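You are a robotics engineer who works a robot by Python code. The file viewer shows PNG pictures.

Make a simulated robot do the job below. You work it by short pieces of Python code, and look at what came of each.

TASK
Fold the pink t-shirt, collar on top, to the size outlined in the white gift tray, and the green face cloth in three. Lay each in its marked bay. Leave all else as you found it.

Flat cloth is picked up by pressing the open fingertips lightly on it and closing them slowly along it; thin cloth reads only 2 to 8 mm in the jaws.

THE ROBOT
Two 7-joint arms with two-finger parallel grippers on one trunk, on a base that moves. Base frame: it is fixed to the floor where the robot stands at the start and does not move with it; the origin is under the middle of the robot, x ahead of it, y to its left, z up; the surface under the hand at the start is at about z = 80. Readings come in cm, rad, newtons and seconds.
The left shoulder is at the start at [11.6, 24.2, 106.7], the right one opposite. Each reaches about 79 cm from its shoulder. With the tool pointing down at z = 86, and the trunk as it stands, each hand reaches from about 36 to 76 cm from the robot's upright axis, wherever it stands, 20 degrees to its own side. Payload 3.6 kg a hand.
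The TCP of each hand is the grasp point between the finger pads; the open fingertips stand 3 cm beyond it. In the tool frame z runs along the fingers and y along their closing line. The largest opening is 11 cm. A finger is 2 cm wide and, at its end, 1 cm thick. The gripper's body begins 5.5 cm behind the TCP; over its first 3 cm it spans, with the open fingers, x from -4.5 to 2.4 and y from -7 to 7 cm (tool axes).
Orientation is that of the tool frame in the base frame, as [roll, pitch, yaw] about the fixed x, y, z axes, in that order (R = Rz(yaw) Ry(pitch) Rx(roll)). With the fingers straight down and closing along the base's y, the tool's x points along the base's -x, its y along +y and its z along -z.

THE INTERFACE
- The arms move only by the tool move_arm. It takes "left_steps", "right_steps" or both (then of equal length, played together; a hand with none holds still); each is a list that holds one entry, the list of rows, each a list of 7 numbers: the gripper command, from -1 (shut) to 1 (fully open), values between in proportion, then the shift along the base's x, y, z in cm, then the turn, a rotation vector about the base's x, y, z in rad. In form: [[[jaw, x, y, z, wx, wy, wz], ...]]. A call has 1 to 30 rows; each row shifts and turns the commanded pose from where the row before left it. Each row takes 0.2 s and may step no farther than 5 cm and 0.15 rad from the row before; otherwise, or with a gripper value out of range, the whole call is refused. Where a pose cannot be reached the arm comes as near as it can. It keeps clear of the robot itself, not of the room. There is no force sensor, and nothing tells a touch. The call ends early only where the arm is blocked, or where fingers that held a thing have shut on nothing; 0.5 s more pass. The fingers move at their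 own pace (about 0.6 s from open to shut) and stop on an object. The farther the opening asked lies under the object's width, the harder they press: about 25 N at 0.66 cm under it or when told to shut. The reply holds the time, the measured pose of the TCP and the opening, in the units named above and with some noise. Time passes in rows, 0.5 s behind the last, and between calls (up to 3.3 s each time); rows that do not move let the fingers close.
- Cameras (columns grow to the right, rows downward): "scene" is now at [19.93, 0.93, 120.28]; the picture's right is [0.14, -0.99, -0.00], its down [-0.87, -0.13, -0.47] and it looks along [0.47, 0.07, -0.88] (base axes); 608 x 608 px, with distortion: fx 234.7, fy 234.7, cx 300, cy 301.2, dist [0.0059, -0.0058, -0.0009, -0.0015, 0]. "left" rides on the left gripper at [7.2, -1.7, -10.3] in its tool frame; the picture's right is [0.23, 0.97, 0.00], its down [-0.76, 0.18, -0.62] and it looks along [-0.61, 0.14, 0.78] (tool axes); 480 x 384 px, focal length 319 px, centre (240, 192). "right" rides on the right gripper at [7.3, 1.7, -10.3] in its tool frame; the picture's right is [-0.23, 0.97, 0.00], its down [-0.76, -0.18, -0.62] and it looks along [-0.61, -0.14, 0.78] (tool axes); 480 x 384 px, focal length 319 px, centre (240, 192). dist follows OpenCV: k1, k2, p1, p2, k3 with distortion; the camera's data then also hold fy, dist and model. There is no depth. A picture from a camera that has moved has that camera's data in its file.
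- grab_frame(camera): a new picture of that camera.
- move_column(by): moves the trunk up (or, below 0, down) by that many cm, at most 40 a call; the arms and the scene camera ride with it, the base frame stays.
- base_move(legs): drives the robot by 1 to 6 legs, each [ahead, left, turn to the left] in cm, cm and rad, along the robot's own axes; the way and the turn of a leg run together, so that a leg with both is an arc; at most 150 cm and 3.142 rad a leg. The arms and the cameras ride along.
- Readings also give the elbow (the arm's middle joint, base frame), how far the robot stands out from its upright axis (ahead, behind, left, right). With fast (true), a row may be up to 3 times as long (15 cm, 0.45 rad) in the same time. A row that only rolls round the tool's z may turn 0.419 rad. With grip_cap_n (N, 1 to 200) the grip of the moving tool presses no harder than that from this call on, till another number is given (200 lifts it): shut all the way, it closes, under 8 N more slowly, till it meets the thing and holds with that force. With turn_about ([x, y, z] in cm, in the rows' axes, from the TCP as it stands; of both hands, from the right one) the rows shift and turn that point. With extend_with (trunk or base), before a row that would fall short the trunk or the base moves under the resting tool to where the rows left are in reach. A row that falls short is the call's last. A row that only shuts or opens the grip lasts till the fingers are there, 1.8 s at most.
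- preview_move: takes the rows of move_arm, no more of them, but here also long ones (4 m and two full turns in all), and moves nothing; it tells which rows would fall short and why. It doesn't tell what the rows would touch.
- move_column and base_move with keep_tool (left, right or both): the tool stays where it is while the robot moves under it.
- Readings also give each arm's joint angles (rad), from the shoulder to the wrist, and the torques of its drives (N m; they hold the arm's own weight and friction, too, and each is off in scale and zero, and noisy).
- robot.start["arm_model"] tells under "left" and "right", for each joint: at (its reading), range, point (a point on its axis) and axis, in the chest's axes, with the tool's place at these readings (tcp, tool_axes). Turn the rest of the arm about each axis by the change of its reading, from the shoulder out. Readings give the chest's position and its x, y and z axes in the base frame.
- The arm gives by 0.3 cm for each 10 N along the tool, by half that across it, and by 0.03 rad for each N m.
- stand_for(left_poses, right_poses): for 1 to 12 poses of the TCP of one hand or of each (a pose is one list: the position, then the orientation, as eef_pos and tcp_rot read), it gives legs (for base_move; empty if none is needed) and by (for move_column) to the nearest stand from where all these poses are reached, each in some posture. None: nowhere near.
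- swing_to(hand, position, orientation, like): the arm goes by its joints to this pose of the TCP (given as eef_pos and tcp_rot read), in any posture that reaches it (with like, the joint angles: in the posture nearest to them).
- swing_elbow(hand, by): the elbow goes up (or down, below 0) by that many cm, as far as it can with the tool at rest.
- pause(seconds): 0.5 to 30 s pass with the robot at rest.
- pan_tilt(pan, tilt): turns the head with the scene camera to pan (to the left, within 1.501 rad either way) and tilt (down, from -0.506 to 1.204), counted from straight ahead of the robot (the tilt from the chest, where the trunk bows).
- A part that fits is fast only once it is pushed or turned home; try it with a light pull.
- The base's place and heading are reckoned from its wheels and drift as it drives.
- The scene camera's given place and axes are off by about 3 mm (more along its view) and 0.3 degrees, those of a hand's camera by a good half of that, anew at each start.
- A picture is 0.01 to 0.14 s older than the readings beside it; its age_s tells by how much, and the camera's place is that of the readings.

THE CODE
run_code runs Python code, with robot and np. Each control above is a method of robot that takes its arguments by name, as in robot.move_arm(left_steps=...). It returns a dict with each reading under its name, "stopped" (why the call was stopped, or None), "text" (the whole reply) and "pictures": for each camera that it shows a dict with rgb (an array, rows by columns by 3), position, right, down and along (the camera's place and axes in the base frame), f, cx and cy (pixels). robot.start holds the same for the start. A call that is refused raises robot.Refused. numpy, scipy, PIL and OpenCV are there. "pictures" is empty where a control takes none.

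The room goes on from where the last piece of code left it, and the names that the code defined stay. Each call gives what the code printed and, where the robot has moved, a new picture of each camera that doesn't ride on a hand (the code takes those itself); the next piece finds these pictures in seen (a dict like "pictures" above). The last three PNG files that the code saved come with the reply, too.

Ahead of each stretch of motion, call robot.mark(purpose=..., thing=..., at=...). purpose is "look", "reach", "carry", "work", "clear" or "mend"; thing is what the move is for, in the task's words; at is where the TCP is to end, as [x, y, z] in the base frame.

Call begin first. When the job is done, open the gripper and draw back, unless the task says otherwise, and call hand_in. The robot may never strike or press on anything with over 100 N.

Request:
begin()

```text
The code runs in /workdir/runs/start0.
t: 0.0
left_eef_pos: [49.85, 13.43, 95.55]
left_tcp_rot: [3.134, -0.005, -3.135]
left_grip_width: 11.0
left_joint angles: [2.046, 0.613, -1.569, 1.861, 2.436, -2.016, 1.932]
left_joint torques: [19.95, 0.31, 6.05, 0.0, 0.11, -0.15, -0.18]
left_elbow: [38.31, 39.7, 112.19]
right_eef_pos: [42.08, -21.29, 104.19]
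right_tcp_rot: [-3.14, 0.0, -3.133]
right_grip_width: 11.0
right_joint angles: [2.244, 0.908, -1.456, 2.11, -1.948, 2.269, -2.702]
right_joint torques: [8.01, -3.2, 3.99, -1.91, -0.03, -0.03, 0.0]
right_elbow: [31.29, -46.98, 115.41]
trunk travel left (down, up): [-18.5, 57.8]
robot x, y, heading: [0.46, -0.14, 0.001]
stands out: [55.0, 27.0, 46.0, 54.0]
chest position: [9.75, 0.01, 107.19]
chest axes: [[0.963, 0.0, -0.2695], [0.0, 1.0, 0.0], [0.2695, 0.0, 0.963]]
head pan, tilt: [0.145, 1.079]
at 0 s; pictures: scene
```

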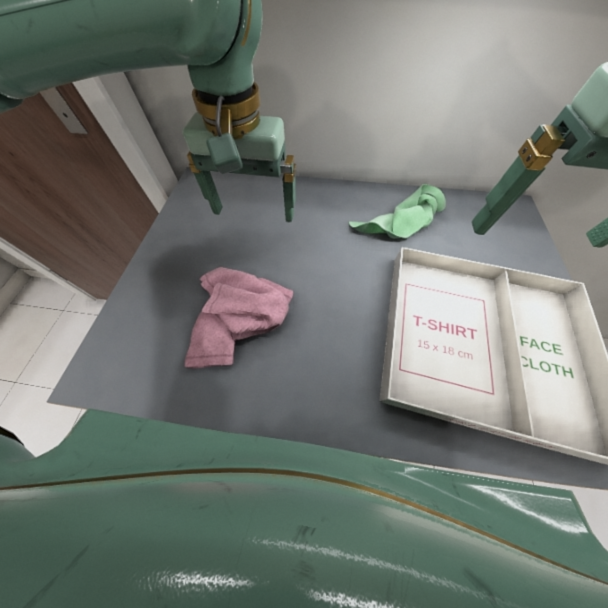

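```python
import numpy as np, cv2, json
from PIL import Image
print(robot.start.keys())
for k,v in robot.start.items():
    if k not in('pictures','text'): print(k,v)
P=robot.start['pictures']
print({k:{a:b for a,b in v.items() if a!='rgb'} for k,v in P.items()})
def save(p,name,s=2,crop=None):
    im=p['rgb'] if isinstance(p,dict) else p
    if crop: im=im[crop[1]:crop[3],crop[0]:crop[2]]
    im=cv2.resize(np.ascontiguousarray(im),None,fx=s,fy=s,interpolation=cv2.INTER_CUBIC)
    Image.fromarray(im).save(name)
r=robot.grab_frame(camera='left'); print(r.keys()); 
L0=r['pictures']['left']; 
R0=robot.grab_frame(camera='right')['pictures']['right']
S0=robot.grab_frame(camera='scene')['pictures']['scene']
save(L0,'l.png');save(R0,'r.png');save(S0,'s.png')
print({a:b for a,b in L0.items() if a!='rgb'})
print({a:b for a,b in S0.items() if a!='rgb'})
```

```text
dict_keys(['stopped', 'text', 't', 'left_eef_pos', 'left_tcp_rot', 'left_grip_width', 'left_joint angles', 'left_joint torques', 'left_elbow', 'right_eef_pos', 'right_tcp_rot', 'right_grip_width', 'right_joint angles', 'right_joint torques', 'right_elbow', 'trunk travel left (down, up)', 'robot x, y, heading', 'stands out', 'chest position', 'chest axes', 'head pan, tilt', 'pictures', 'arm_model'])
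stopped None
t 0.0
left_eef_pos [49.85, 13.43, 95.55]
left_tcp_rot [3.134, -0.005, -3.135]
left_grip_width 11.0
left_joint angles [2.046, 0.613, -1.569, 1.861, 2.436, -2.016, 1.932]
left_joint torques [19.95, 0.31, 6.05, 0.0, 0.11, -0.15, -0.18]
left_elbow [38.31, 39.7, 112.19]
right_eef_pos [42.08, -21.29, 104.19]
right_tcp_rot [-3.14, 0.0, -3.133]
right_grip_width 11.0
right_joint angles [2.244, 0.908, -1.456, 2.11, -1.948, 2.269, -2.702]
right_joint torques [8.01, -3.2, 3.99, -1.91, -0.03, -0.03, 0.0]
right_elbow [31.29, -46.98, 115.41]
trunk travel left (down, up) [-18.5, 57.8]
robot x, y, heading [0.46, -0.14, 0.001]
stands out [55.0, 27.0, 46.0, 54.0]
chest position [9.75, 0.01, 107.19]
chest axes [[0.963, 0.0, -0.2695], [0.0, 1.0, 0.0], [0.2695, 0.0, 0.963]]
head pan, tilt [0.145, 1.079]
arm_model {'left': {'at': [2.0464, 0.61209, -1.5694, 1.86122, 2.43665, -2.01568, 1.93295], 'range': [[-1.15192, 2.96706], [-0.40143, 2.56563], [-2.56563, 2.56563], [0.03491, 2.51327], [-2.86234, 2.86234], [-2.86234, 2.86234], [-3.00197, 3.00197]], 'point': [[1.92, 17.37, 0.01], [1.92, 24.18, 0.01], [8.73, 29.55, 3.52], [26.11, 39.71, 12.49], [31.15, 31.89, 15.11], [36.63, 13.31, 17.97], [38.09, 13.35, 12.67]], 'axis': [[0.0, -1.0, 0.0], [-0.4584, 0.0, 0.8887], [-0.7274, -0.5745, -0.3752], [0.4592, -0.0012, -0.8883], [-0.2803, 0.9487, -0.1462], [-0.916, 0.298, 0.2686], [-0.2654, -0.0063, 0.9641]], 'slides': [False, False, False, False, False, False, False], 'tcp': [41.68, 13.43, -0.35], 'tool_axes': [[-0.9641, -0.007, -0.2655], [-0.0084, 1.0, 0.0042], [0.2654, 0.0063, -0.9641]]}, 'right': {'at': [2.24467, 0.90705, -1.45595, 2.10975, -1.94849, 2.2684, -2.70177], 'range': [[-1.15192, 2.96706], [-0.40143, 2.56563], [-2.56563, 2.56563], [0.03491, 2.51327], [-2.86234, 2.86234], [-2.86234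, 2.86234], [-3.00197, 3.00197]], 'point': [[1.92, -17.36, 0.01], [1.92, -24.17, 0.01], [6.43, -31.54, 3.62], [18.51, -46.96, 13.71], [22.51, -39.44, 18.29], [26.74, -21.24, 24.14], [28.23, -21.25, 18.84]], 'axis': [[0.0, -1.0, 0.0], [0.6246, 0.0, -0.781], [0.4812, -0.7876, 0.3848], [-0.6909, -0.0706, 0.7195], [0.2161, 0.9296, 0.2987], [-0.2266, 0.7787, -0.585], [0.27, -0.0024, -0.9629]], 'slides': [False, False, False, False, False, False, False], 'tcp': [31.87, -21.29, 5.84], 'tool_axes': [[-0.9628, -0.0095, -0.27], [-0.0085, 1.0, -0.0049], [0.27, -0.0024, -0.9629]]}}
{'scene': {'position': array([ 19.93,   0.93, 120.28]), 'right': array([ 1.447e-01, -9.895e-01, -1.000e-04]), 'down': array([-0.8724, -0.1275, -0.4718]), 'along': array([ 0.4668,  0.0684, -0.8817]), 'f': 234.7, 'cx': 300.0, 'cy': 301.2, 'fy': 234.7, 'dist': array([ 0.0059, -0.0058, -0.0009, -0.0015,  0.    ]), 'model': 'radial', 'age_s': 0.017}, 'right': {'position': array([ 34.9 , -19.72, 114.52]), 'right': array([ 0.2187,  0.9758, -0.0038]), 'down': array([ 0.7644, -0.1689,  0.6222]), 'along': array([ 0.6065, -0.139 , -0.7828]), 'f': 318.9, 'cx': 240.0, 'cy': 192.0, 'age_s': 0.019}, 'left': {'position': array([ 42.75,  11.64, 105.92]), 'right': array([-0.2331,  0.9724,  0.0068]), 'down': array([0.7648, 0.1789, 0.619 ]), 'along': array([ 0.6007,  0.1494, -0.7855]), 'f': 318.9, 'cx': 240.0, 'cy': 192.0, 'age_s': 0.029}}
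dict_keys(['stopped', 'text', 'taken', 'pictures'])
{'position': array([ 42.75,  11.64, 105.92]), 'right': array([-0.2331,  0.9724,  0.0068]), 'down': array([0.7648, 0.1789, 0.619 ]), 'along': array([ 0.6007,  0.1494, -0.7855]), 'f': 318.9, 'cx': 240.0, 'cy': 192.0, 'age_s': 0.029}
{'position': array([ 19.93,   0.93, 120.28]), 'right': array([ 1.447e-01, -9.895e-01, -1.000e-04]), 'down': array([-0.8724, -0.1275, -0.4718]), 'along': array([ 0.4668,  0.0684, -0.8817]), 'f': 234.7, 'cx': 300.0, 'cy': 301.2, 'fy': 234.7, 'dist': array([ 0.0059, -0.0058, -0.0009, -0.0015,  0.    ]), 'model': 'radial', 'age_s': 0.017}
at 0 s; pictures: l.png, r.png, s.png
```

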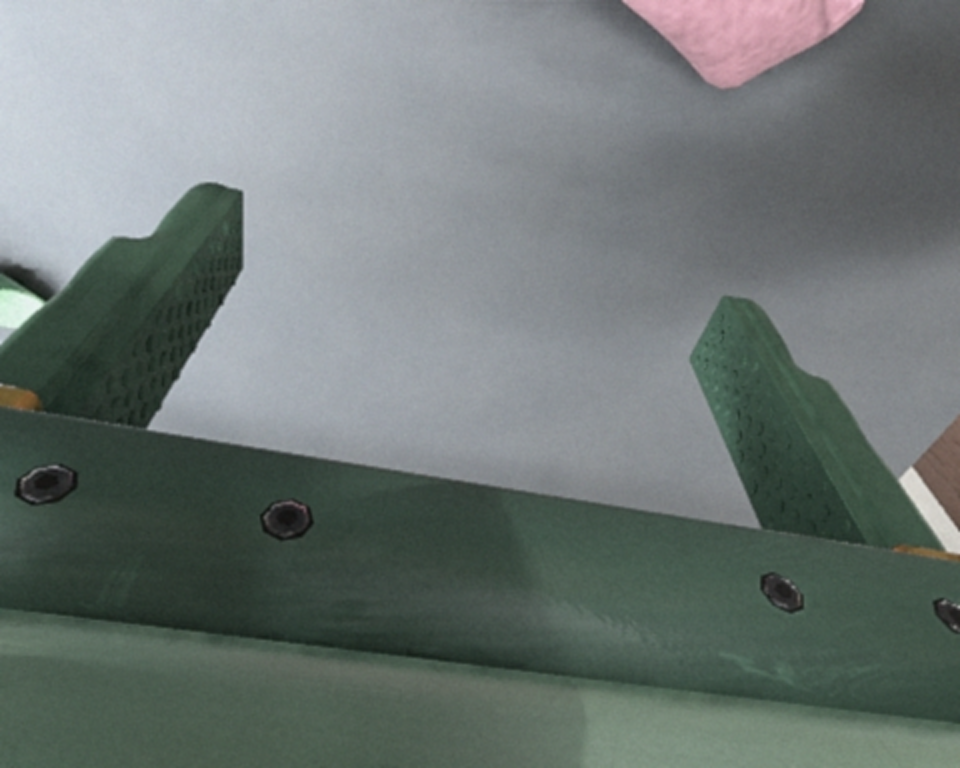

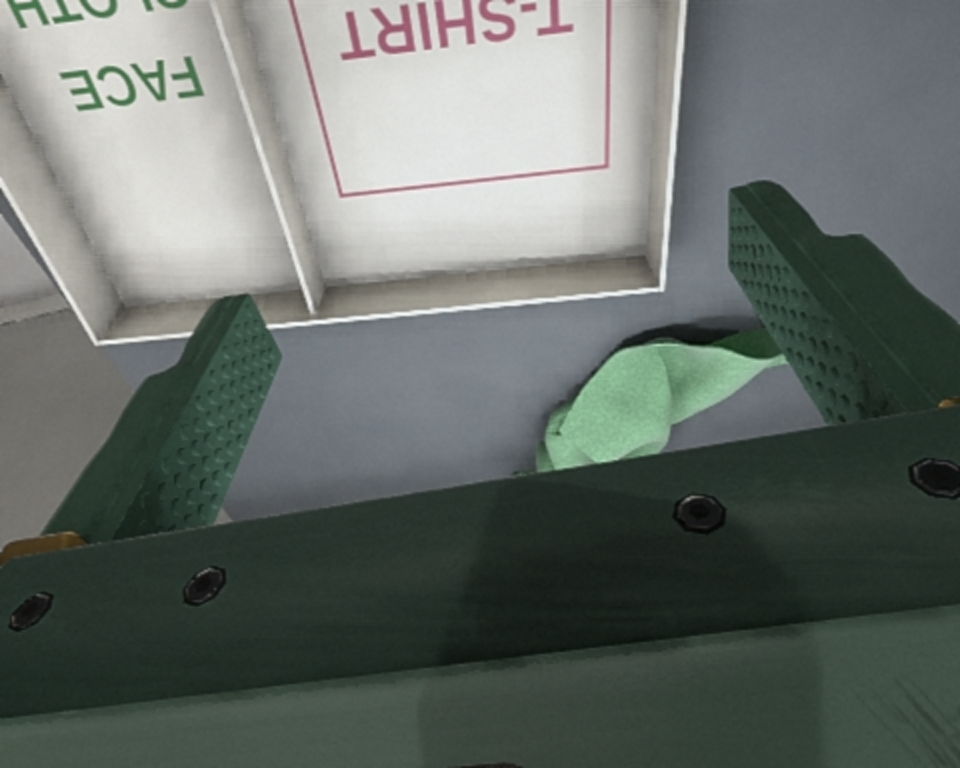

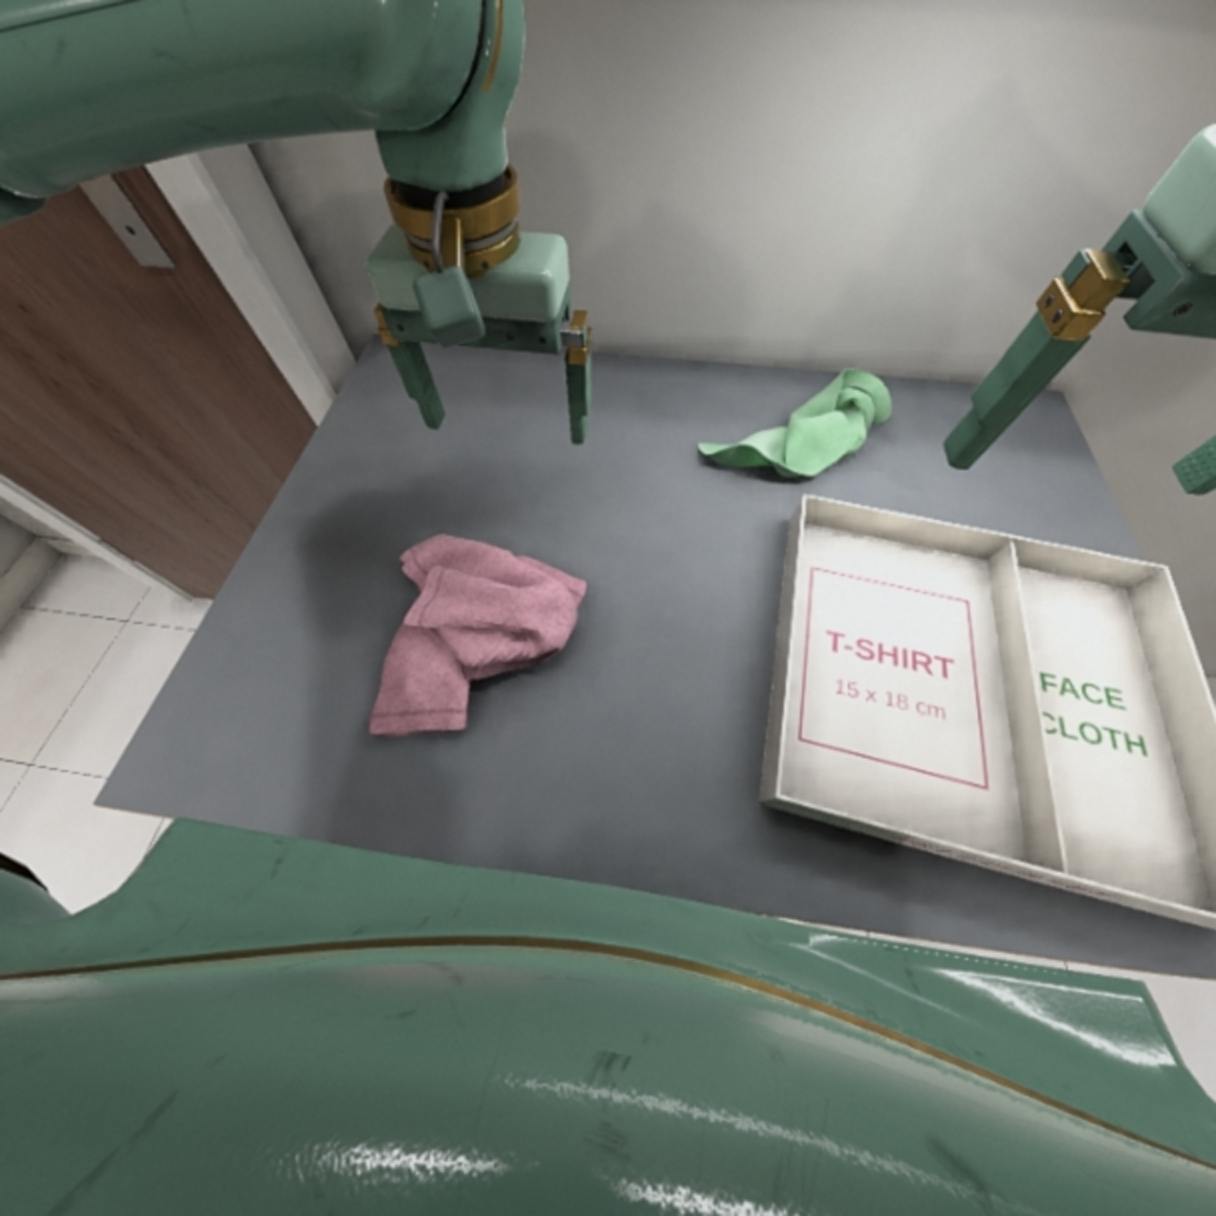

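```python
def K(p): return np.array([[p['f'],0,p['cx']],[0,p.get('fy',p['f']),p['cy']],[0,0,1.]])
def Rc(p): return np.array([p['right'],p['down'],p['along']])
def ray(p,uv):
    uv=np.array(uv,float).reshape(-1,1,2)
    n=cv2.undistortPoints(uv,K(p),np.array(p.get('dist',np.zeros(5)),float)).reshape(-1,2)
    d=np.c_[n,np.ones(len(n))]@Rc(p)
    return d/np.linalg.norm(d,axis=1,keepdims=True)
def bp(p,uv,z=80):
    d=ray(p,uv); t=(z-p['position'][2])/d[:,2]
    return np.squeeze(p['position']+d*t[:,None])
def proj(p,X):
    X=np.array(X,float).reshape(-1,3); c=(X-p['position'])@Rc(p).T
    x=c[:,0]/c[:,2];y=c[:,1]/c[:,2]
    k1,k2,p1,p2,k3=p.get('dist',np.zeros(5)); r2=x*x+y*y
    s=1+k1*r2+k2*r2**2+k3*r2**3
    xd=x*s+2*p1*x*y+p2*(r2+2*x*x); yd=y*s+p1*(r2+2*y*y)+2*p2*x*y
    o=np.c_[p['f']*xd+p['cx'],p.get('fy',p['f'])*yd+p['cy']]
    o[c[:,2]<=0.1]=-1e4
    return np.squeeze(o)
def tri(obs):
    A=np.zeros((3,3));b=np.zeros(3);ls=[]
    for p,uv in obs:
        d=ray(p,uv)[0];M=np.eye(3)-np.outer(d,d);A+=M;b+=M@p['position'];ls.append((M,p['position']))
    X=np.linalg.solve(A,b)
    return X,[round(float(np.linalg.norm(M@(X-o))),2) for M,o in ls]
def ortho(p,name,xr=(15,85),yr=(-50,50),z=80,s=12,grid=5,gain=1.0,pts=None):
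    H=int((xr[1]-xr[0])*s);W=int((yr[1]-yr[0])*s)
    xs=xr[1]-(np.arange(H)+.5)/s; ys=yr[1]-(np.arange(W)+.5)/s
    X,Y=np.meshgrid(xs,ys,indexing='ij')
    uv=proj(p,np.c_[X.ravel(),Y.ravel(),np.full(X.size,z)]).reshape(H,W,2).astype(np.float32)
    im=cv2.remap(np.ascontiguousarray(p['rgb']),uv[...,0],uv[...,1],cv2.INTER_CUBIC)
    im=np.clip(im*gain,0,255).astype(np.uint8)
    if grid:
        ov=im.copy()
        for x in range(int(np.ceil(xr[0]/grid))*grid,int(xr[1])+1,grid):
            v=int((xr[1]-x)*s);cv2.line(ov,(0,v),(W,v),(255,255,0),1);cv2.putText(im,str(x),(2,v-2),0,.45,(255,255,0),1);cv2.putText(ov,str(x),(2,v-2),0,.45,(255,255,0),1)
        for y in range(int(np.ceil(yr[0]/grid))*grid,int(yr[1])+1,grid):
            u=int((yr[1]-y)*s);cv2.line(ov,(u,0),(u,H),(255,255,0),1);cv2.putText(im,str(y),(u+2,12),0,.45,(255,255,0),1);cv2.putText(ov,str(y),(u+2,12),0,.45,(255,255,0),1)
        im=cv2.addWeighted(im,.75,ov,.25,0)
    if pts is not None:
        for q in pts: cv2.circle(im,(int((yr[1]-q[1])*s),int((xr[1]-q[0])*s)),4,(0,0,255),1)
    if name: Image.fromarray(im).save(name)
    return im
def avg(cam,n=6):
    ps=[robot.grab_frame(camera=cam)['pictures'][cam] for i in range(n)]
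    p=dict(ps[-1]); p['rgb']=np.mean([q['rgb'].astype(float) for q in ps],0).round().astype(np.uint8); return p
S0=avg('scene')
ortho(S0,'o.png',xr=(15,90),yr=(-55,55),s=11)
save(S0,'s.png',s=8,crop=(175,255,305,380))
save(S0,'s2.png',s=8,crop=(340,175,460,250))
# triangulate tray points
for a,b in [((812,568),(608,165)),((969,601),(342,196)),((804,495),(663,290)),((1168,567),(98,344)),((1012,540),(313,314))]:
    print(tri([(S0,np.array(a)/2-.25),(R0,np.array(b)/2-.25)]))
print(tri([(S0,np.array((443,535))/2-.25),(L0,np.array((727,87))/2-.25)]))
```

```text
(array([ 47.64349642, -16.0025396 ,  81.23369993]), [0.18, 0.18])
(array([ 45.98154009, -30.19106192,  81.48612558]), [0.35, 0.35])
(array([ 53.51119679, -14.21142097,  84.90968062]), [0.16, 0.16])
(array([ 49.72687708, -45.52865391,  85.23064889]), [0.53, 0.53])
(array([ 50.90157248, -32.9517357 ,  84.8416631 ]), [0.22, 0.22])
(array([46.41427732, 21.64829639, 80.71737036]), [0.36, 0.36])
at 0 s; pictures: o.png, s.png, s2.png
```

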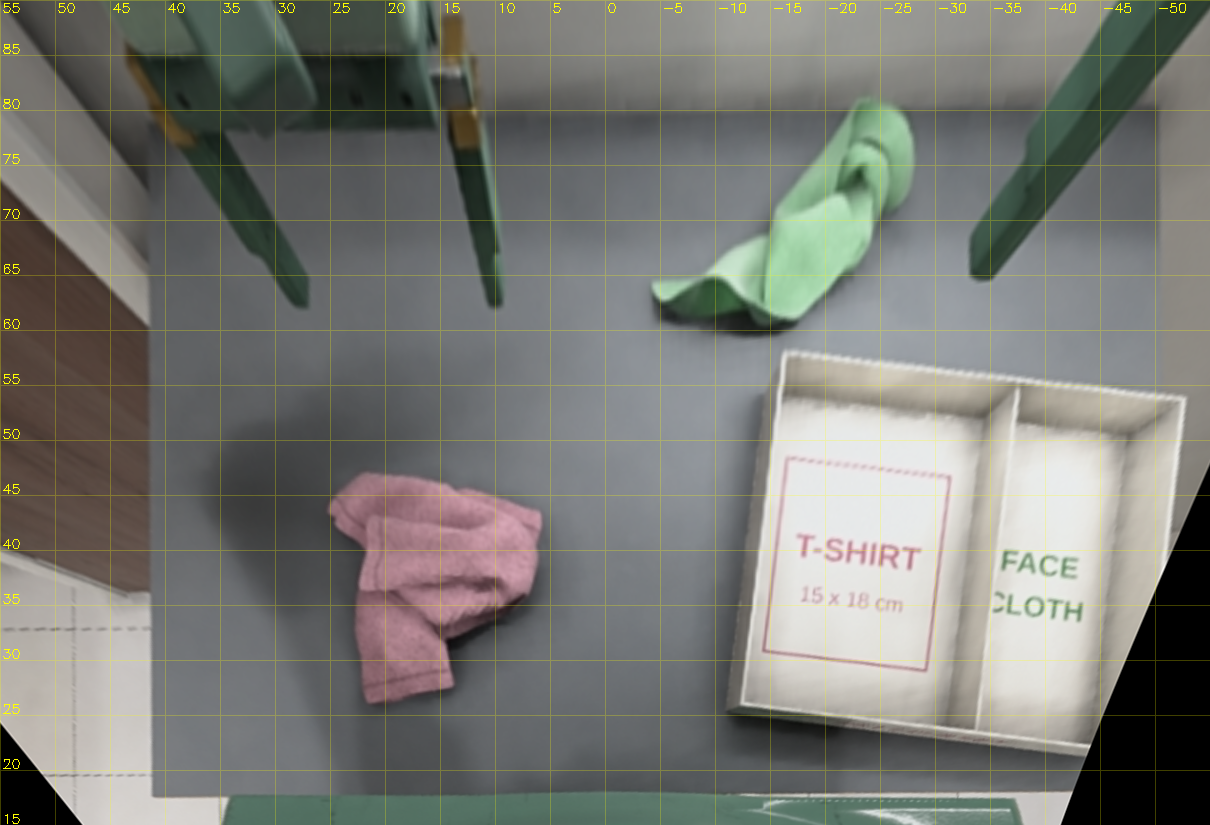

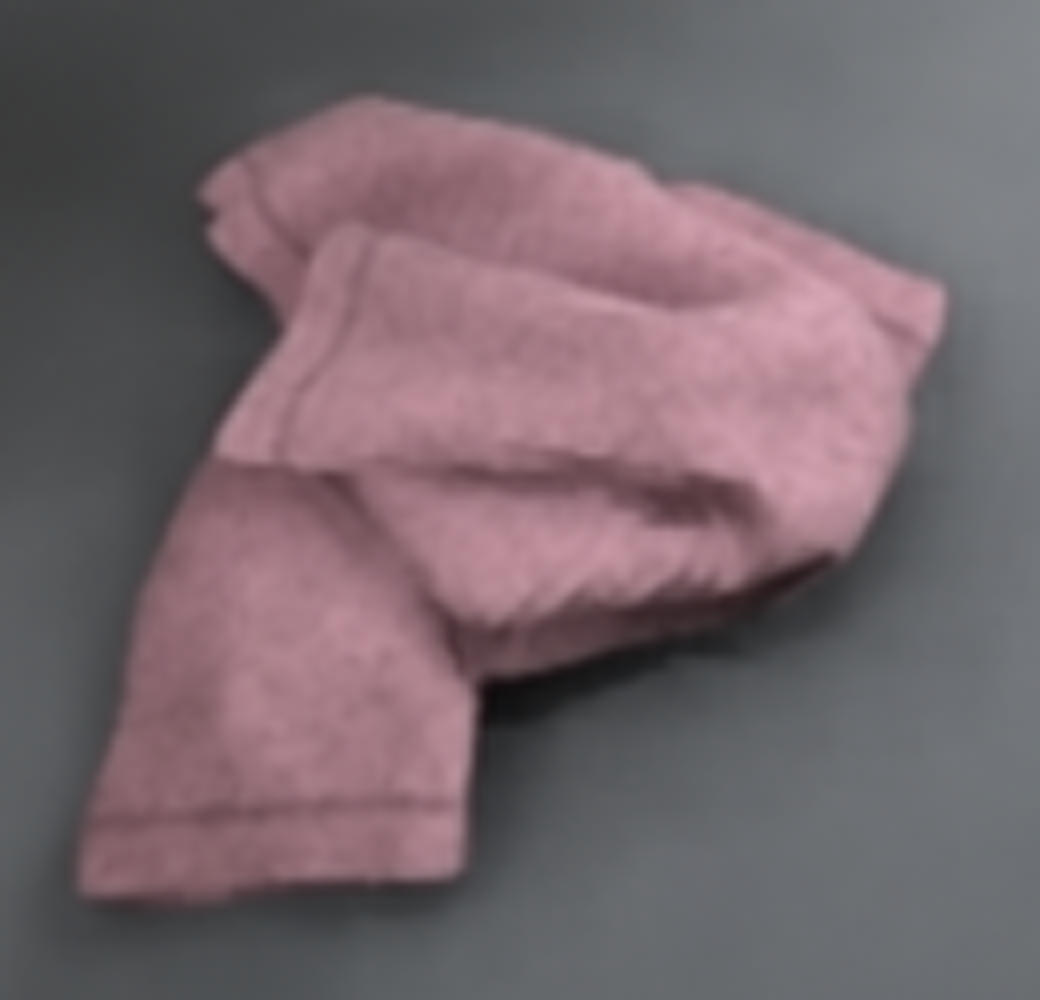

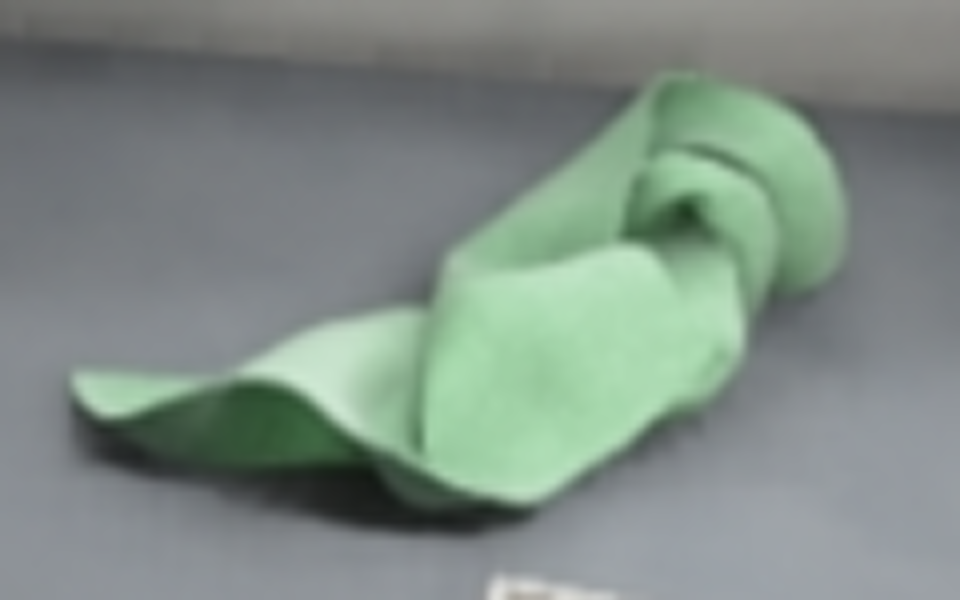

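```python
print('door bottom',bp(S0,[(0,255),(100,298),(20,268)],0))
print('table corners',bp(S0,[(48,402),(188,169),(531,196)],80))
print('outline',bp(S0,np.array([(812,568),(969,601),(987,787),(800,739)])/2-.25,80.3))
print('outlineR',bp(R0,np.array([(608,165),(342,196)])/2-.25,80.3))
from scipy.spatial.transform import Rotation as Rot
def down(yaw=0,tilt=0,tdir=0):
    # tool pointing down; yaw=0: closing along y, camera on -x side. tilt: fingers lean toward azimuth tdir
    R=Rot.from_euler('z',yaw)*Rot.from_matrix(np.diag([-1.,1,-1]))
    ax=np.array([np.sin(tdir),-np.cos(tdir),0])
    return Rot.from_rotvec(ax*tilt)*R
def pose(p,R): return list(map(float,p))+list(map(float,R.as_euler('xyz')))
print(down(0,.5,0).apply([0,0,1]))
for p in [(28,18,83),(40,21,84),(30,18,95)]:
    for y in (0,1.57,-1.57):
        print(p,y,robot.stand_for(left_poses=[pose(p,down(y))]).get('text'), '|',robot.stand_for(right_poses=[pose(p,down(y))]).get('text'))
print([m for m in dir(robot) if not m.startswith('_')])
```

```text
door bottom [[ 88.90707967 207.96297122   0.        ]
 [ 68.7563767  125.80938338   0.        ]
 [ 81.40364405 187.40085332   0.        ]]
table corners [[ 17.55312384  40.80764289  80.        ]
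 [ 77.83314199  40.70454934  80.        ]
 [ 80.11789648 -50.35709729  80.        ]]
outline [[ 48.10727325 -16.46453296  80.3       ]
 [ 46.44388281 -31.3033812   80.3       ]
 [ 29.02207448 -29.01744595  80.3       ]
 [ 30.72530075 -14.36890515  80.3       ]]
outlineR [[ 48.17892927 -15.80318772  80.3       ]
 [ 46.70126758 -30.38353251  80.3       ]]
[ 0.47942554  0.         -0.87758256]
(28, 18, 83) 0 legs: []
by: 10.0 | legs: []
by: 0.0
(28, 18, 83) 1.57 legs: []
by: 10.0 | legs: []
by: 0.0
(28, 18, 83) -1.57 legs: []
by: 10.0 | legs: []
by: 0.0
(40, 21, 84) 0 legs: []
by: 0.0 | legs: [[7.5, 7.5, 0.0]]
by: 10.0
(40, 21, 84) 1.57 legs: []
by: 0.0 | legs: [[7.5, 7.5, 0.0]]
by: 10.0
(40, 21, 84) -1.57 legs: []
by: 0.0 | legs: [[7.5, 7.5, 0.0]]
by: 10.0
(30, 18, 95) 0 legs: [[-7.5, 0.0, 0.0]]
by: 0.0 | legs: []
by: 0.0
(30, 18, 95) 1.57 legs: [[-7.5, 0.0, 0.0]]
by: 0.0 | legs: []
by: 0.0
(30, 18, 95) -1.57 legs: [[-7.5, 0.0, 0.0]]
by: 0.0 | legs: []
by: 0.0
['Refused', 'start']
at 0 s; pictures: scene
```

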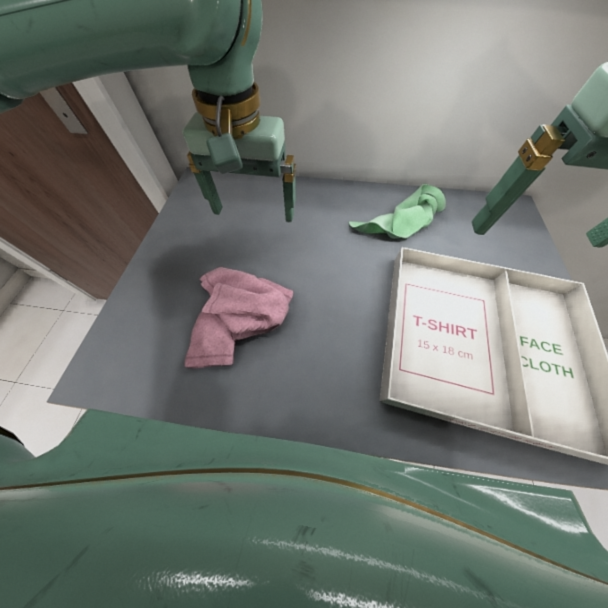

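```python
robot.mark(purpose='reach',thing='pink t-shirt',at=[40,26,95.5])
r=robot.base_move(legs=[[-10,13,0]])
print(r['text'])
S1=avg('scene');L1=avg('left');R1=avg('right')
ortho(S1,'o.png',xr=(15,90),yr=(-55,55),s=11)
save(L1,'l.png');save(R1,'r.png')
```

```text
t: 2.0
left_eef_pos: [40.07, 26.6, 95.57]
left_tcp_rot: [3.134, -0.005, -3.135]
left_grip_width: 11.0
left_joint angles: [2.047, 0.611, -1.569, 1.861, 2.438, -2.016, 1.932]
left_joint torques: [19.84, -0.24, 6.14, -0.29, 0.15, -0.15, -0.11]
left_elbow: [28.39, 52.91, 112.22]
right_eef_pos: [32.36, -8.14, 104.17]
right_tcp_rot: [-3.14, -0.002, -3.131]
right_grip_width: 11.0
right_joint angles: [2.244, 0.908, -1.457, 2.108, -1.948, 2.269, -2.704]
right_joint torques: [7.88, -2.62, 4.04, -1.99, -0.01, -0.01, -0.01]
right_elbow: [21.49, -33.79, 115.42]
trunk travel left (down, up): [-18.5, 57.8]
robot x, y, heading: [-9.39, 13.18, 0.002]
stands out: [56.0, 33.0, 46.0, 54.0]
chest position: [-0.03, 13.12, 107.18]
chest axes: [[0.9629, 0.0008, -0.2697], [-0.0008, 1.0, 0.0002], [0.2697, 0.0, 0.9629]]
head pan, tilt: [0.145, 1.079]
at 2 s; pictures: scene, o.png, l.png, r.png
```

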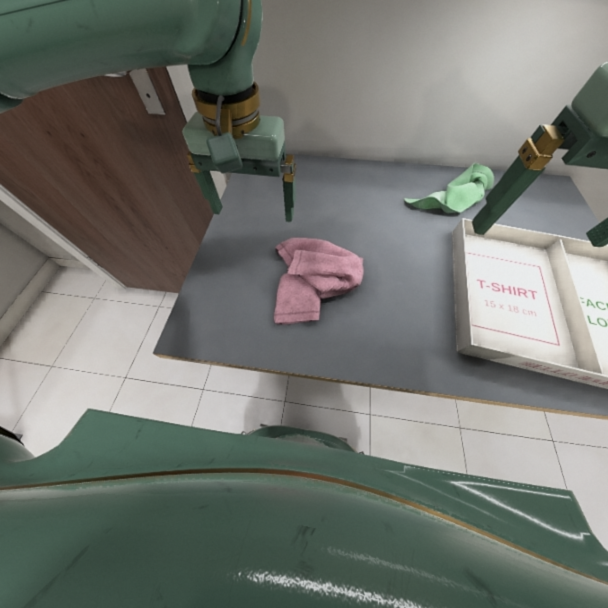

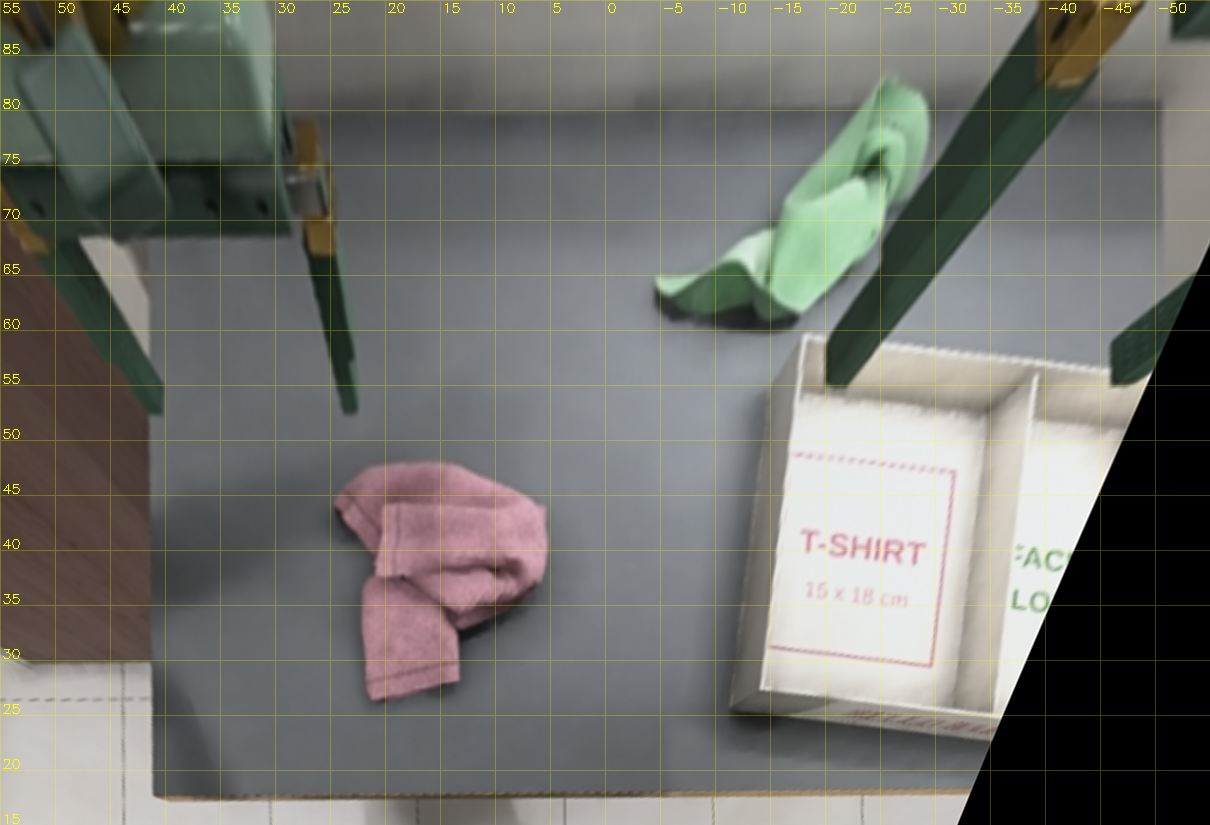

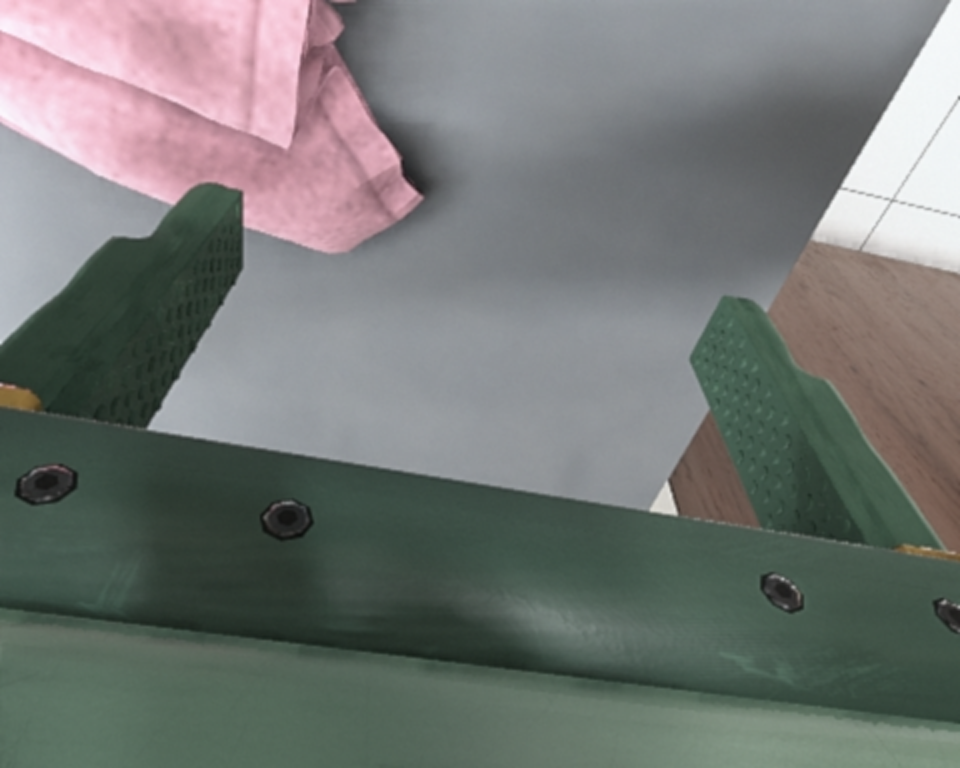

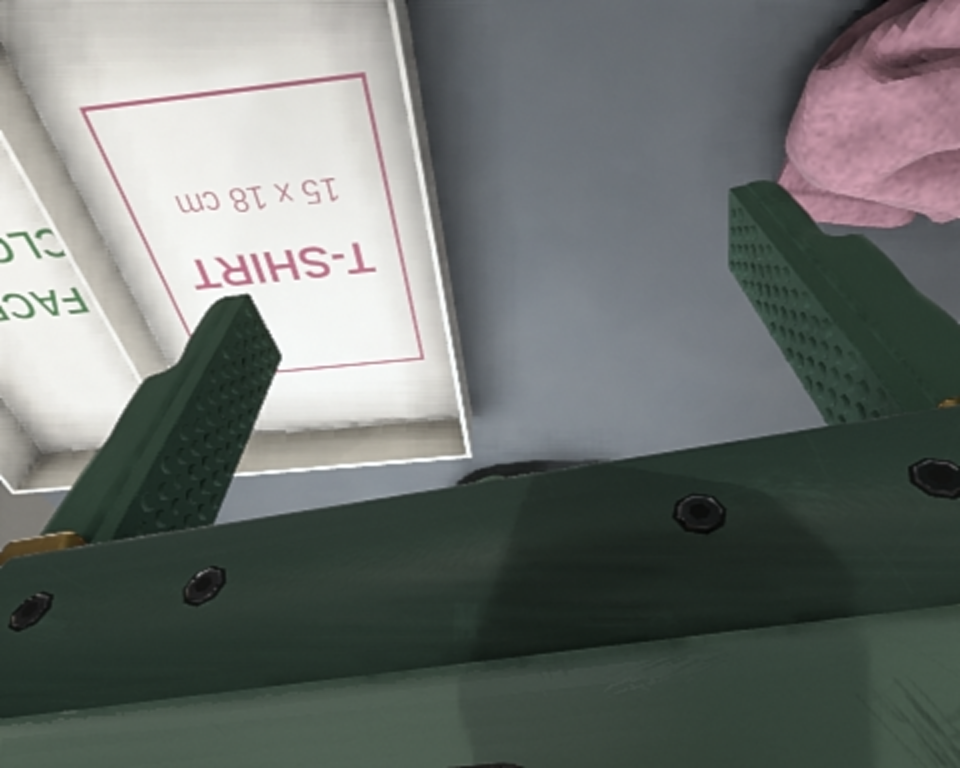

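```python
def enh(im,lo=None,hi=None,sharp=0.8):
    g=im.astype(float)
    b=cv2.GaussianBlur(g,(0,0),2.0); g=g+sharp*(g-b)
    lo=np.percentile(g,1) if lo is None else lo; hi=np.percentile(g,99.7) if hi is None else hi
    return np.clip((g-lo)/(hi-lo)*255,0,255).astype(np.uint8)
def zoom(p,name,crop,s,e=True):
    im=p['rgb'][crop[1]:crop[3],crop[0]:crop[2]]
    if e: im=enh(im)
    im=cv2.resize(np.ascontiguousarray(im),None,fx=s,fy=s,interpolation=cv2.INTER_CUBIC)
    st=10 if s>=5 else 20
    for u in range((crop[0]//st+1)*st,crop[2],st):
        x=int((u-crop[0]+.5)*s);cv2.line(im,(x,0),(x,6),(255,255,0),1);cv2.putText(im,str(u),(x-12,18),0,.4,(255,255,0),1)
    for v in range((crop[1]//st+1)*st,crop[3],st):
        y=int((v-crop[1]+.5)*s);cv2.line(im,(0,y),(6,y),(255,255,0),1);cv2.putText(im,str(v),(8,y+4),0,.4,(255,255,0),1)
    Image.fromarray(im).save(name)
zoom(S1,'s.png',(265,228,375,333),9)
zoom(L1,'l.png',(0,0,240,140),5)
zoom(R1,'r.png',(360,0,480,130),7)
```

```text
at 2 s; pictures: s.png, l.png, r.png
```

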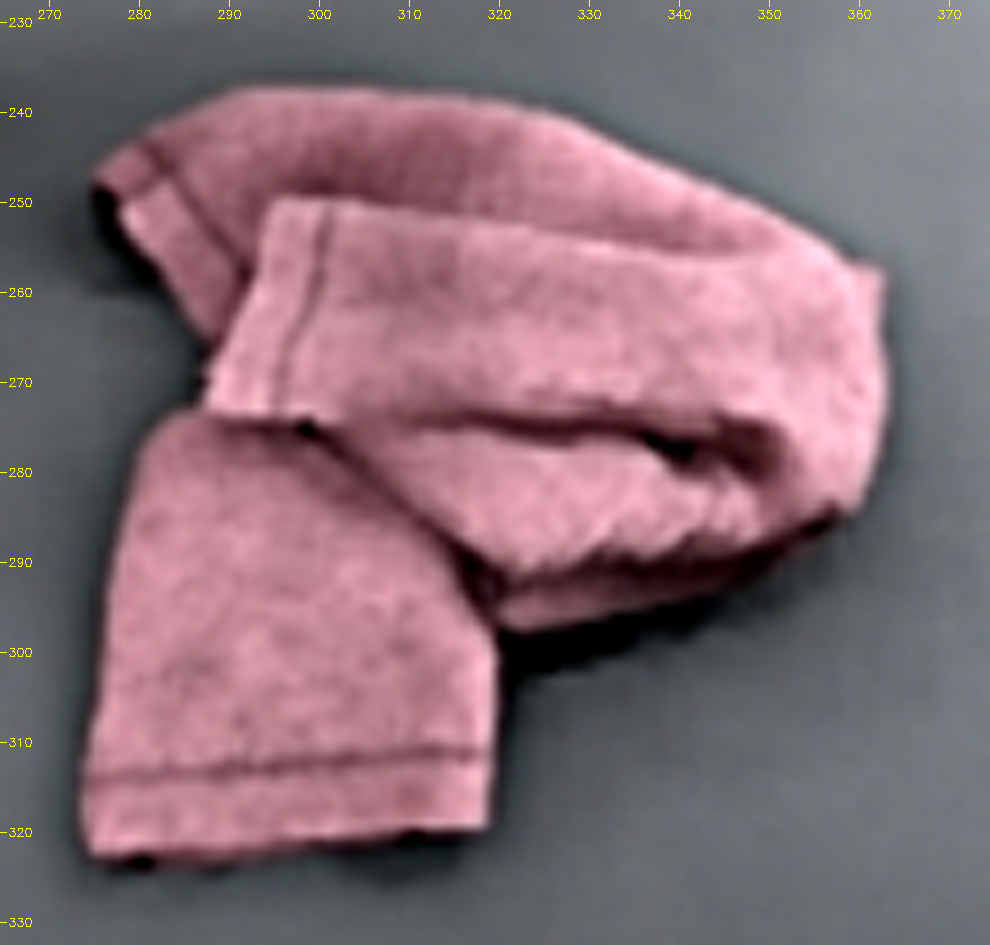

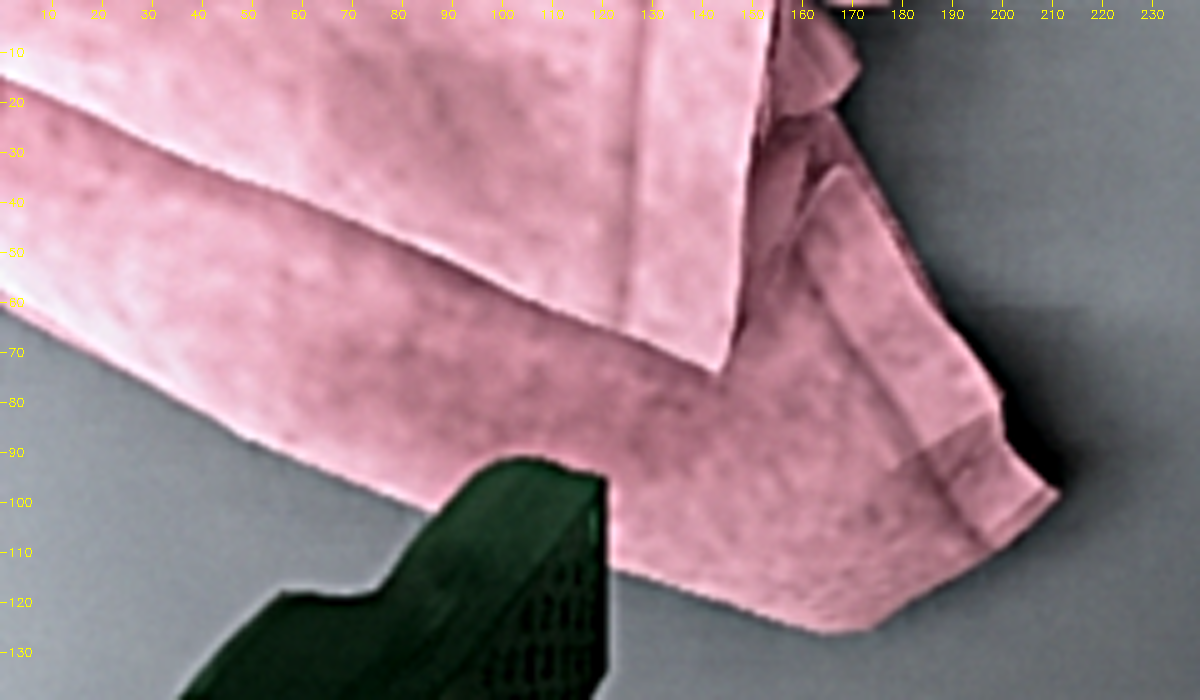

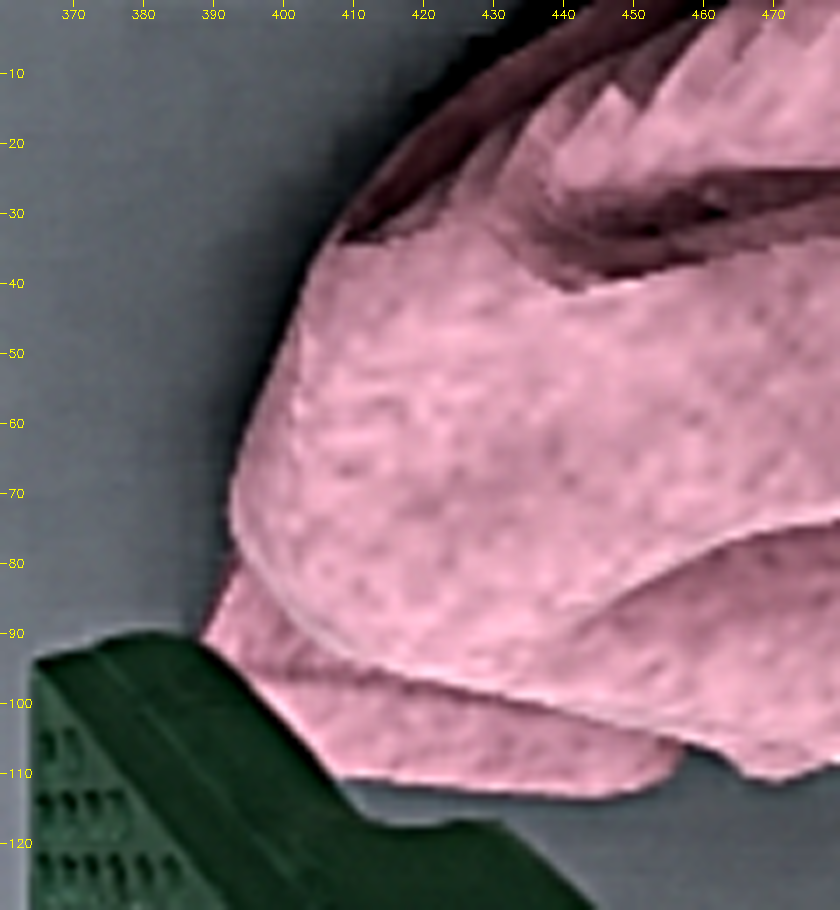

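```python
print('B',tri([(S1,(295,250)),(L1,(143.5,73.5)),(S0,(217.6,282.8))]),tri([(S1,(295,250)),(L1,(143.5,73.5))]))
print('C',tri([(S1,(275.3,248)),(L1,(211,98)),(S0,(199.3,278.7))]),tri([(S1,(275.3,248)),(L1,(211,98))]))
print('C2',tri([(S1,(291,238)),(L1,(168,126)),(S0,(220.5,266.7))]))
print('Bn',tri([(S1,(287.3,273.3)),(S0,(201.5,311.7))]))
print('A1',tri([(S1,(274.5,322.5)),(S0,(184.5,366.3))]),'A2',tri([(S1,(318.5,319.5)),(S0,(232.7,364))]))
print('D',tri([(S1,(362.5,257.5)),(S0,(292.8,290.8))]))
# arm model
AM=robot.start['arm_model']
def fk(hand,q,chest):
    m=AM[hand];T=np.eye(4);Ts=[]
    for i in range(7):
        R=Rot.from_rotvec(np.array(m['axis'][i])/np.linalg.norm(m['axis'][i])*(q[i]-m['at'][i])).as_matrix();p=np.array(m['point'][i])
        A=np.eye(4);A[:3,:3]=R;A[:3,3]=p-R@p;Ts.append(T.copy());T=T@A
    E=np.eye(4);E[:3,:3]=np.array(m['tool_axes']).T;E[:3,3]=m['tcp']
    C=np.eye(4);C[:3,:3]=np.array(chest['chest axes']).T;C[:3,3]=chest['chest position']
    pts=[(C@Ts[i]@np.r_[m['point'][i],1])[:3] for i in range(7)]
    ax=[(C@Ts[i])[:3,:3]@m['axis'][i] for i in range(7)]
    return C@T@E,np.array(pts),np.array(ax)
ST=dict(r)
for h in('left','right'):
    T,pts,ax=fk(h,r[h+'_joint angles'],r);print(T.round(2));print(pts.round(1))
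CMD={h:dict(p=np.array(r[h+'_eef_pos']),R=Rot.from_euler('xyz',r[h+'_tcp_rot']),w=11.0) for h in('left','right')}
def jaw(w): return float(np.clip(w/5.5-1,-1,1))
for h in('left','right'):
  for sg in(1,-1):
    rows=[[1,0,0,0,0,0,sg*.3]]*16
    print(h,sg,robot.preview_move(**{h+'_steps':[rows]})['text'])
```

```text
B (array([41.77241871, 19.89414187, 82.49249008]), [0.14, 0.11, 0.17]) (array([42.01281587, 19.84855516, 82.240422  ]), [0.05, 0.05])
C (array([43.31657521, 24.78252635, 80.50374243]), [0.39, 0.25, 0.2]) (array([43.78495375, 24.80322658, 79.87255448]), [0.28, 0.28])
C2 (array([46.9117711 , 21.68661986, 80.22538779]), [0.18, 0.13, 0.07])
Bn (array([34.65719801, 20.036757  , 84.1954072 ]), [0.06, 0.06])
A1 (array([25.9166328 , 21.04506989, 81.01966426]), [0.01, 0.01]) A2 (array([27.39077913, 13.20661658, 81.48203535]), [0.08, 0.08])
D (array([42.56110176,  5.68840169, 81.57991808]), [0.11, 0.11])
[[-1.000e+00 -1.000e-02 -0.000e+00  3.998e+01]
 [-1.000e-02  1.000e+00  1.000e-02  2.654e+01]
 [ 0.000e+00  1.000e-02 -1.000e+00  9.564e+01]
 [ 0.000e+00  0.000e+00  0.000e+00  1.000e+00]]
[[  1.8  30.5 106.7]
 [  1.8  37.3 106.7]
 [  9.3  42.7 108.2]
 [ 28.5  52.8 112.2]
 [ 34.   45.  113.4]
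 [ 40.1  26.4 114.6]
 [ 40.   26.5 109.1]]
[[-1.0000e+00 -1.0000e-02 -0.0000e+00  3.2270e+01]
 [-1.0000e-02  1.0000e+00 -0.0000e+00 -8.1900e+00]
 [ 0.0000e+00 -0.0000e+00 -1.0000e+00  1.0418e+02]
 [ 0.0000e+00  0.0000e+00  0.0000e+00  1.0000e+00]]
[[  1.8  -4.2 106.7]
 [  1.8 -11.  106.7]
 [  7.2 -18.4 108.9]
 [ 21.5 -33.8 115.4]
 [ 26.6 -26.3 118.7]
 [ 32.3  -8.2 123.2]
 [ 32.3  -8.2 117.7]]
left 1 left hand would fall short: row 7, 8, 9, 10, 11, 12, 13, 14, 15, 16 (row 7: joint 3, 7 at its end (1 is at the shoulder); short by 0.3 cm and 0.175 rad; another posture of the arm reaches the last pose; with extend_with the robot looks for a place from which the rows are in reach)
left -1 every row is in reach
right 1 right hand would fall short: row 2, 3, 4, 5, 6, 7, 8, 9, 10, 11, 12 (row 2: joint 7 at its end (1 is at the shoulder); short by 0.0 cm and 0.227 rad; another posture of the arm reaches the last pose; with extend_with the robot looks for a place from which the rows are in reach)
right -1 every row is in reach
at 2 s; pictures: scene
```

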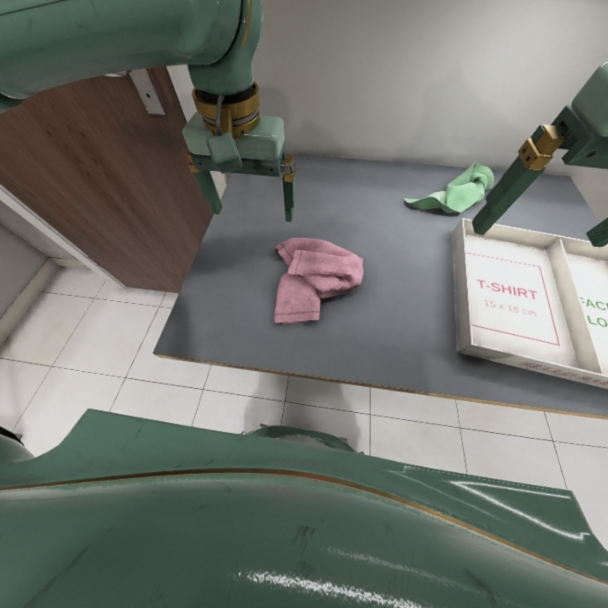

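```python
from scipy.interpolate import PchipInterpolator
from scipy.spatial.transform import Slerp
D=np.deg2rad
LOG=[]
def keys2poses(h,keys):
    # keys: list of (row index, p, R, w); None keeps the value before
    c=CMD[h];ts=[0];ps=[c['p']];Rs=[c['R']];ws=[c['w']]
    for t,p,R,w in keys:
        ts.append(t);ps.append(ps[-1] if p is None else np.array(p,float));Rs.append(Rs[-1] if R is None else R);ws.append(ws[-1] if w is None else w)
    n=ts[-1];tt=np.arange(1,n+1)
    tp=[-1]+ts+[n+1]
    P=PchipInterpolator(tp,[ps[0]]+ps+[ps[-1]])(tt)
    ang=np.r_[0,np.cumsum([(b*a.inv()).magnitude()+1e-7 for a,b in zip(Rs[:-1],Rs[1:])])]
    a=0.5*PchipInterpolator(tp,np.r_[0,ang,ang[-1]])(tt)+0.5*np.interp(tt,ts,ang)
    RR=Slerp(ang,Rot.concatenate(Rs))(np.clip(a,0,ang[-1]))
    W=np.interp(tt,ts,ws)
    return [(P[i],RR[i],W[i]) for i in range(n)]
def poses2rows(h,poses):
    p=CMD[h]['p'];R=CMD[h]['R'];rows=[]
    for P,RR,w in poses:
        rows.append([jaw(w)]+[float(x) for x in np.r_[P-p,(RR*R.inv()).as_rotvec()]]);p=P;R=RR
    return rows
def show(r):
    for h in('left','right'):
        e=np.array(r[h+'_eef_pos'])-CMD[h]['p'];er=(Rot.from_euler('xyz',r[h+'_tcp_rot'])*CMD[h]['R'].inv()).magnitude()
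        print(h,r[h+'_eef_pos'],'err',e.round(2),round(er,3),'w',r[h+'_grip_width'],'q',np.round(r[h+'_joint angles'],2).tolist(),'tau',r[h+'_joint torques'][:4])
    print('t',r['t'],'stopped',r['stopped'],'chest',r['chest position'])
def sync(r,hands=('left','right')):
    for h in hands:
        CMD[h]['p']=np.array(r[h+'_eef_pos']);CMD[h]['R']=Rot.from_euler('xyz',r[h+'_tcp_rot'])
def run(left=None,right=None,dry=False,quiet=False,force=False,**kw):
    global ST
    ps={h:v for h,v in(('left',left),('right',right)) if v is not None}
    n=max(len(v) for v in ps.values())
    ps={h:list(v)+[v[-1]]*(n-len(v)) for h,v in ps.items()}
    rows={h:poses2rows(h,v) for h,v in ps.items()}
    lim=3 if kw.get('fast') else 1
    for h,v in rows.items():
        a=np.array(v);m1=np.linalg.norm(a[:,1:4],axis=1).max();m2=np.linalg.norm(a[:,4:],axis=1).max()
        if dry: print(h,'max step',m1.round(2),m2.round(3),'n',n)
        assert m1<=5*lim and m2<=.15*lim,(h,m1,m2)
    if n<=30: pr={h+'_steps':[v] for h,v in rows.items()}
    else:
        idx=np.unique(np.linspace(0,n-1,30).round().astype(int));pr={h+'_steps':[poses2rows(h,[v[i] for i in idx])] for h,v in ps.items()}
    pv=robot.preview_move(**pr)['text']
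    if dry or 'every row is in reach' not in pv: 
        print('PREVIEW',pv)
        if dry: return
        if not force: raise Exception('not in reach')
    for i in range(0,n,30):
        r=robot.move_arm(**{h+'_steps':[v[i:i+30]] for h,v in rows.items()},**kw)
        j=min(i+30,n)-1
        for h,v in ps.items(): CMD[h].update(p=np.array(v[j][0]),R=v[j][1],w=v[j][2])
        ST=r;LOG.append({k:v for k,v in r.items() if k!='pictures'})
        if r['stopped'] or 'short' in r['text']:
            print(r['text']);show(r);sync(r,ps.keys());raise Exception('stopped')
    if not quiet: show(r)
    return r
def go(left=None,right=None,**kw):
    return run(keys2poses('left',left) if left else None,keys2poses('right',right) if right else None,**kw)
robot.mark(purpose='reach',thing='pink t-shirt',at=[44,25.5,95])
r=go(left=[(18,(44,25.5,95),down(D(-125)),5.0)])
print(r['pictures'].keys())
L2=avg('left');save(L2,'l.png',2.5)
```

```text
Traceback (most recent call last):
  File "code7", line 63, in <module>
    r=go(left=[(18,(44,25.5,95),down(D(-125)),5.0)])
  File "code7", line 61, in go
    return run(keys2poses('left',left) if left else None,keys2poses('right',right) if right else None,**kw)
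  File "code7", line 42, in run
    assert m1<=5*lim and m2<=.15*lim,(h,m1,m2)
           ^^^^^^^^^^^^^^^^^^^^^^^^^
AssertionError: ('left', np.float64(0.3419748215438749), np.float64(0.1515863076561013))
at 2 s; pictures: none, as the robot has not moved
```

```python
r=go(left=[(19,(44,25.5,95),down(D(-125)),5.0)])
print(r['pictures'].keys())
L2=avg('left');save(L2,'l.png',2.5)
```

```text
left [43.94, 25.46, 95.07] err [-0.06 -0.04  0.07] 0.001 w 5.0 q [1.75, 0.49, -1.21, 1.68, 2.46, -2.44, -0.08] tau [21.82, 0.09, 5.83, 1.21]
right [32.35, -8.13, 104.18] err [-0.01  0.01  0.01] 0.0 w 11.0 q [2.24, 0.91, -1.46, 2.11, -1.95, 2.27, -2.7] tau [8.1, -3.08, 4.02, -1.98]
t 6.3 stopped None chest [-0.04, 13.14, 107.19]
dict_keys([])
at 6 s; pictures: scene, l.png
```

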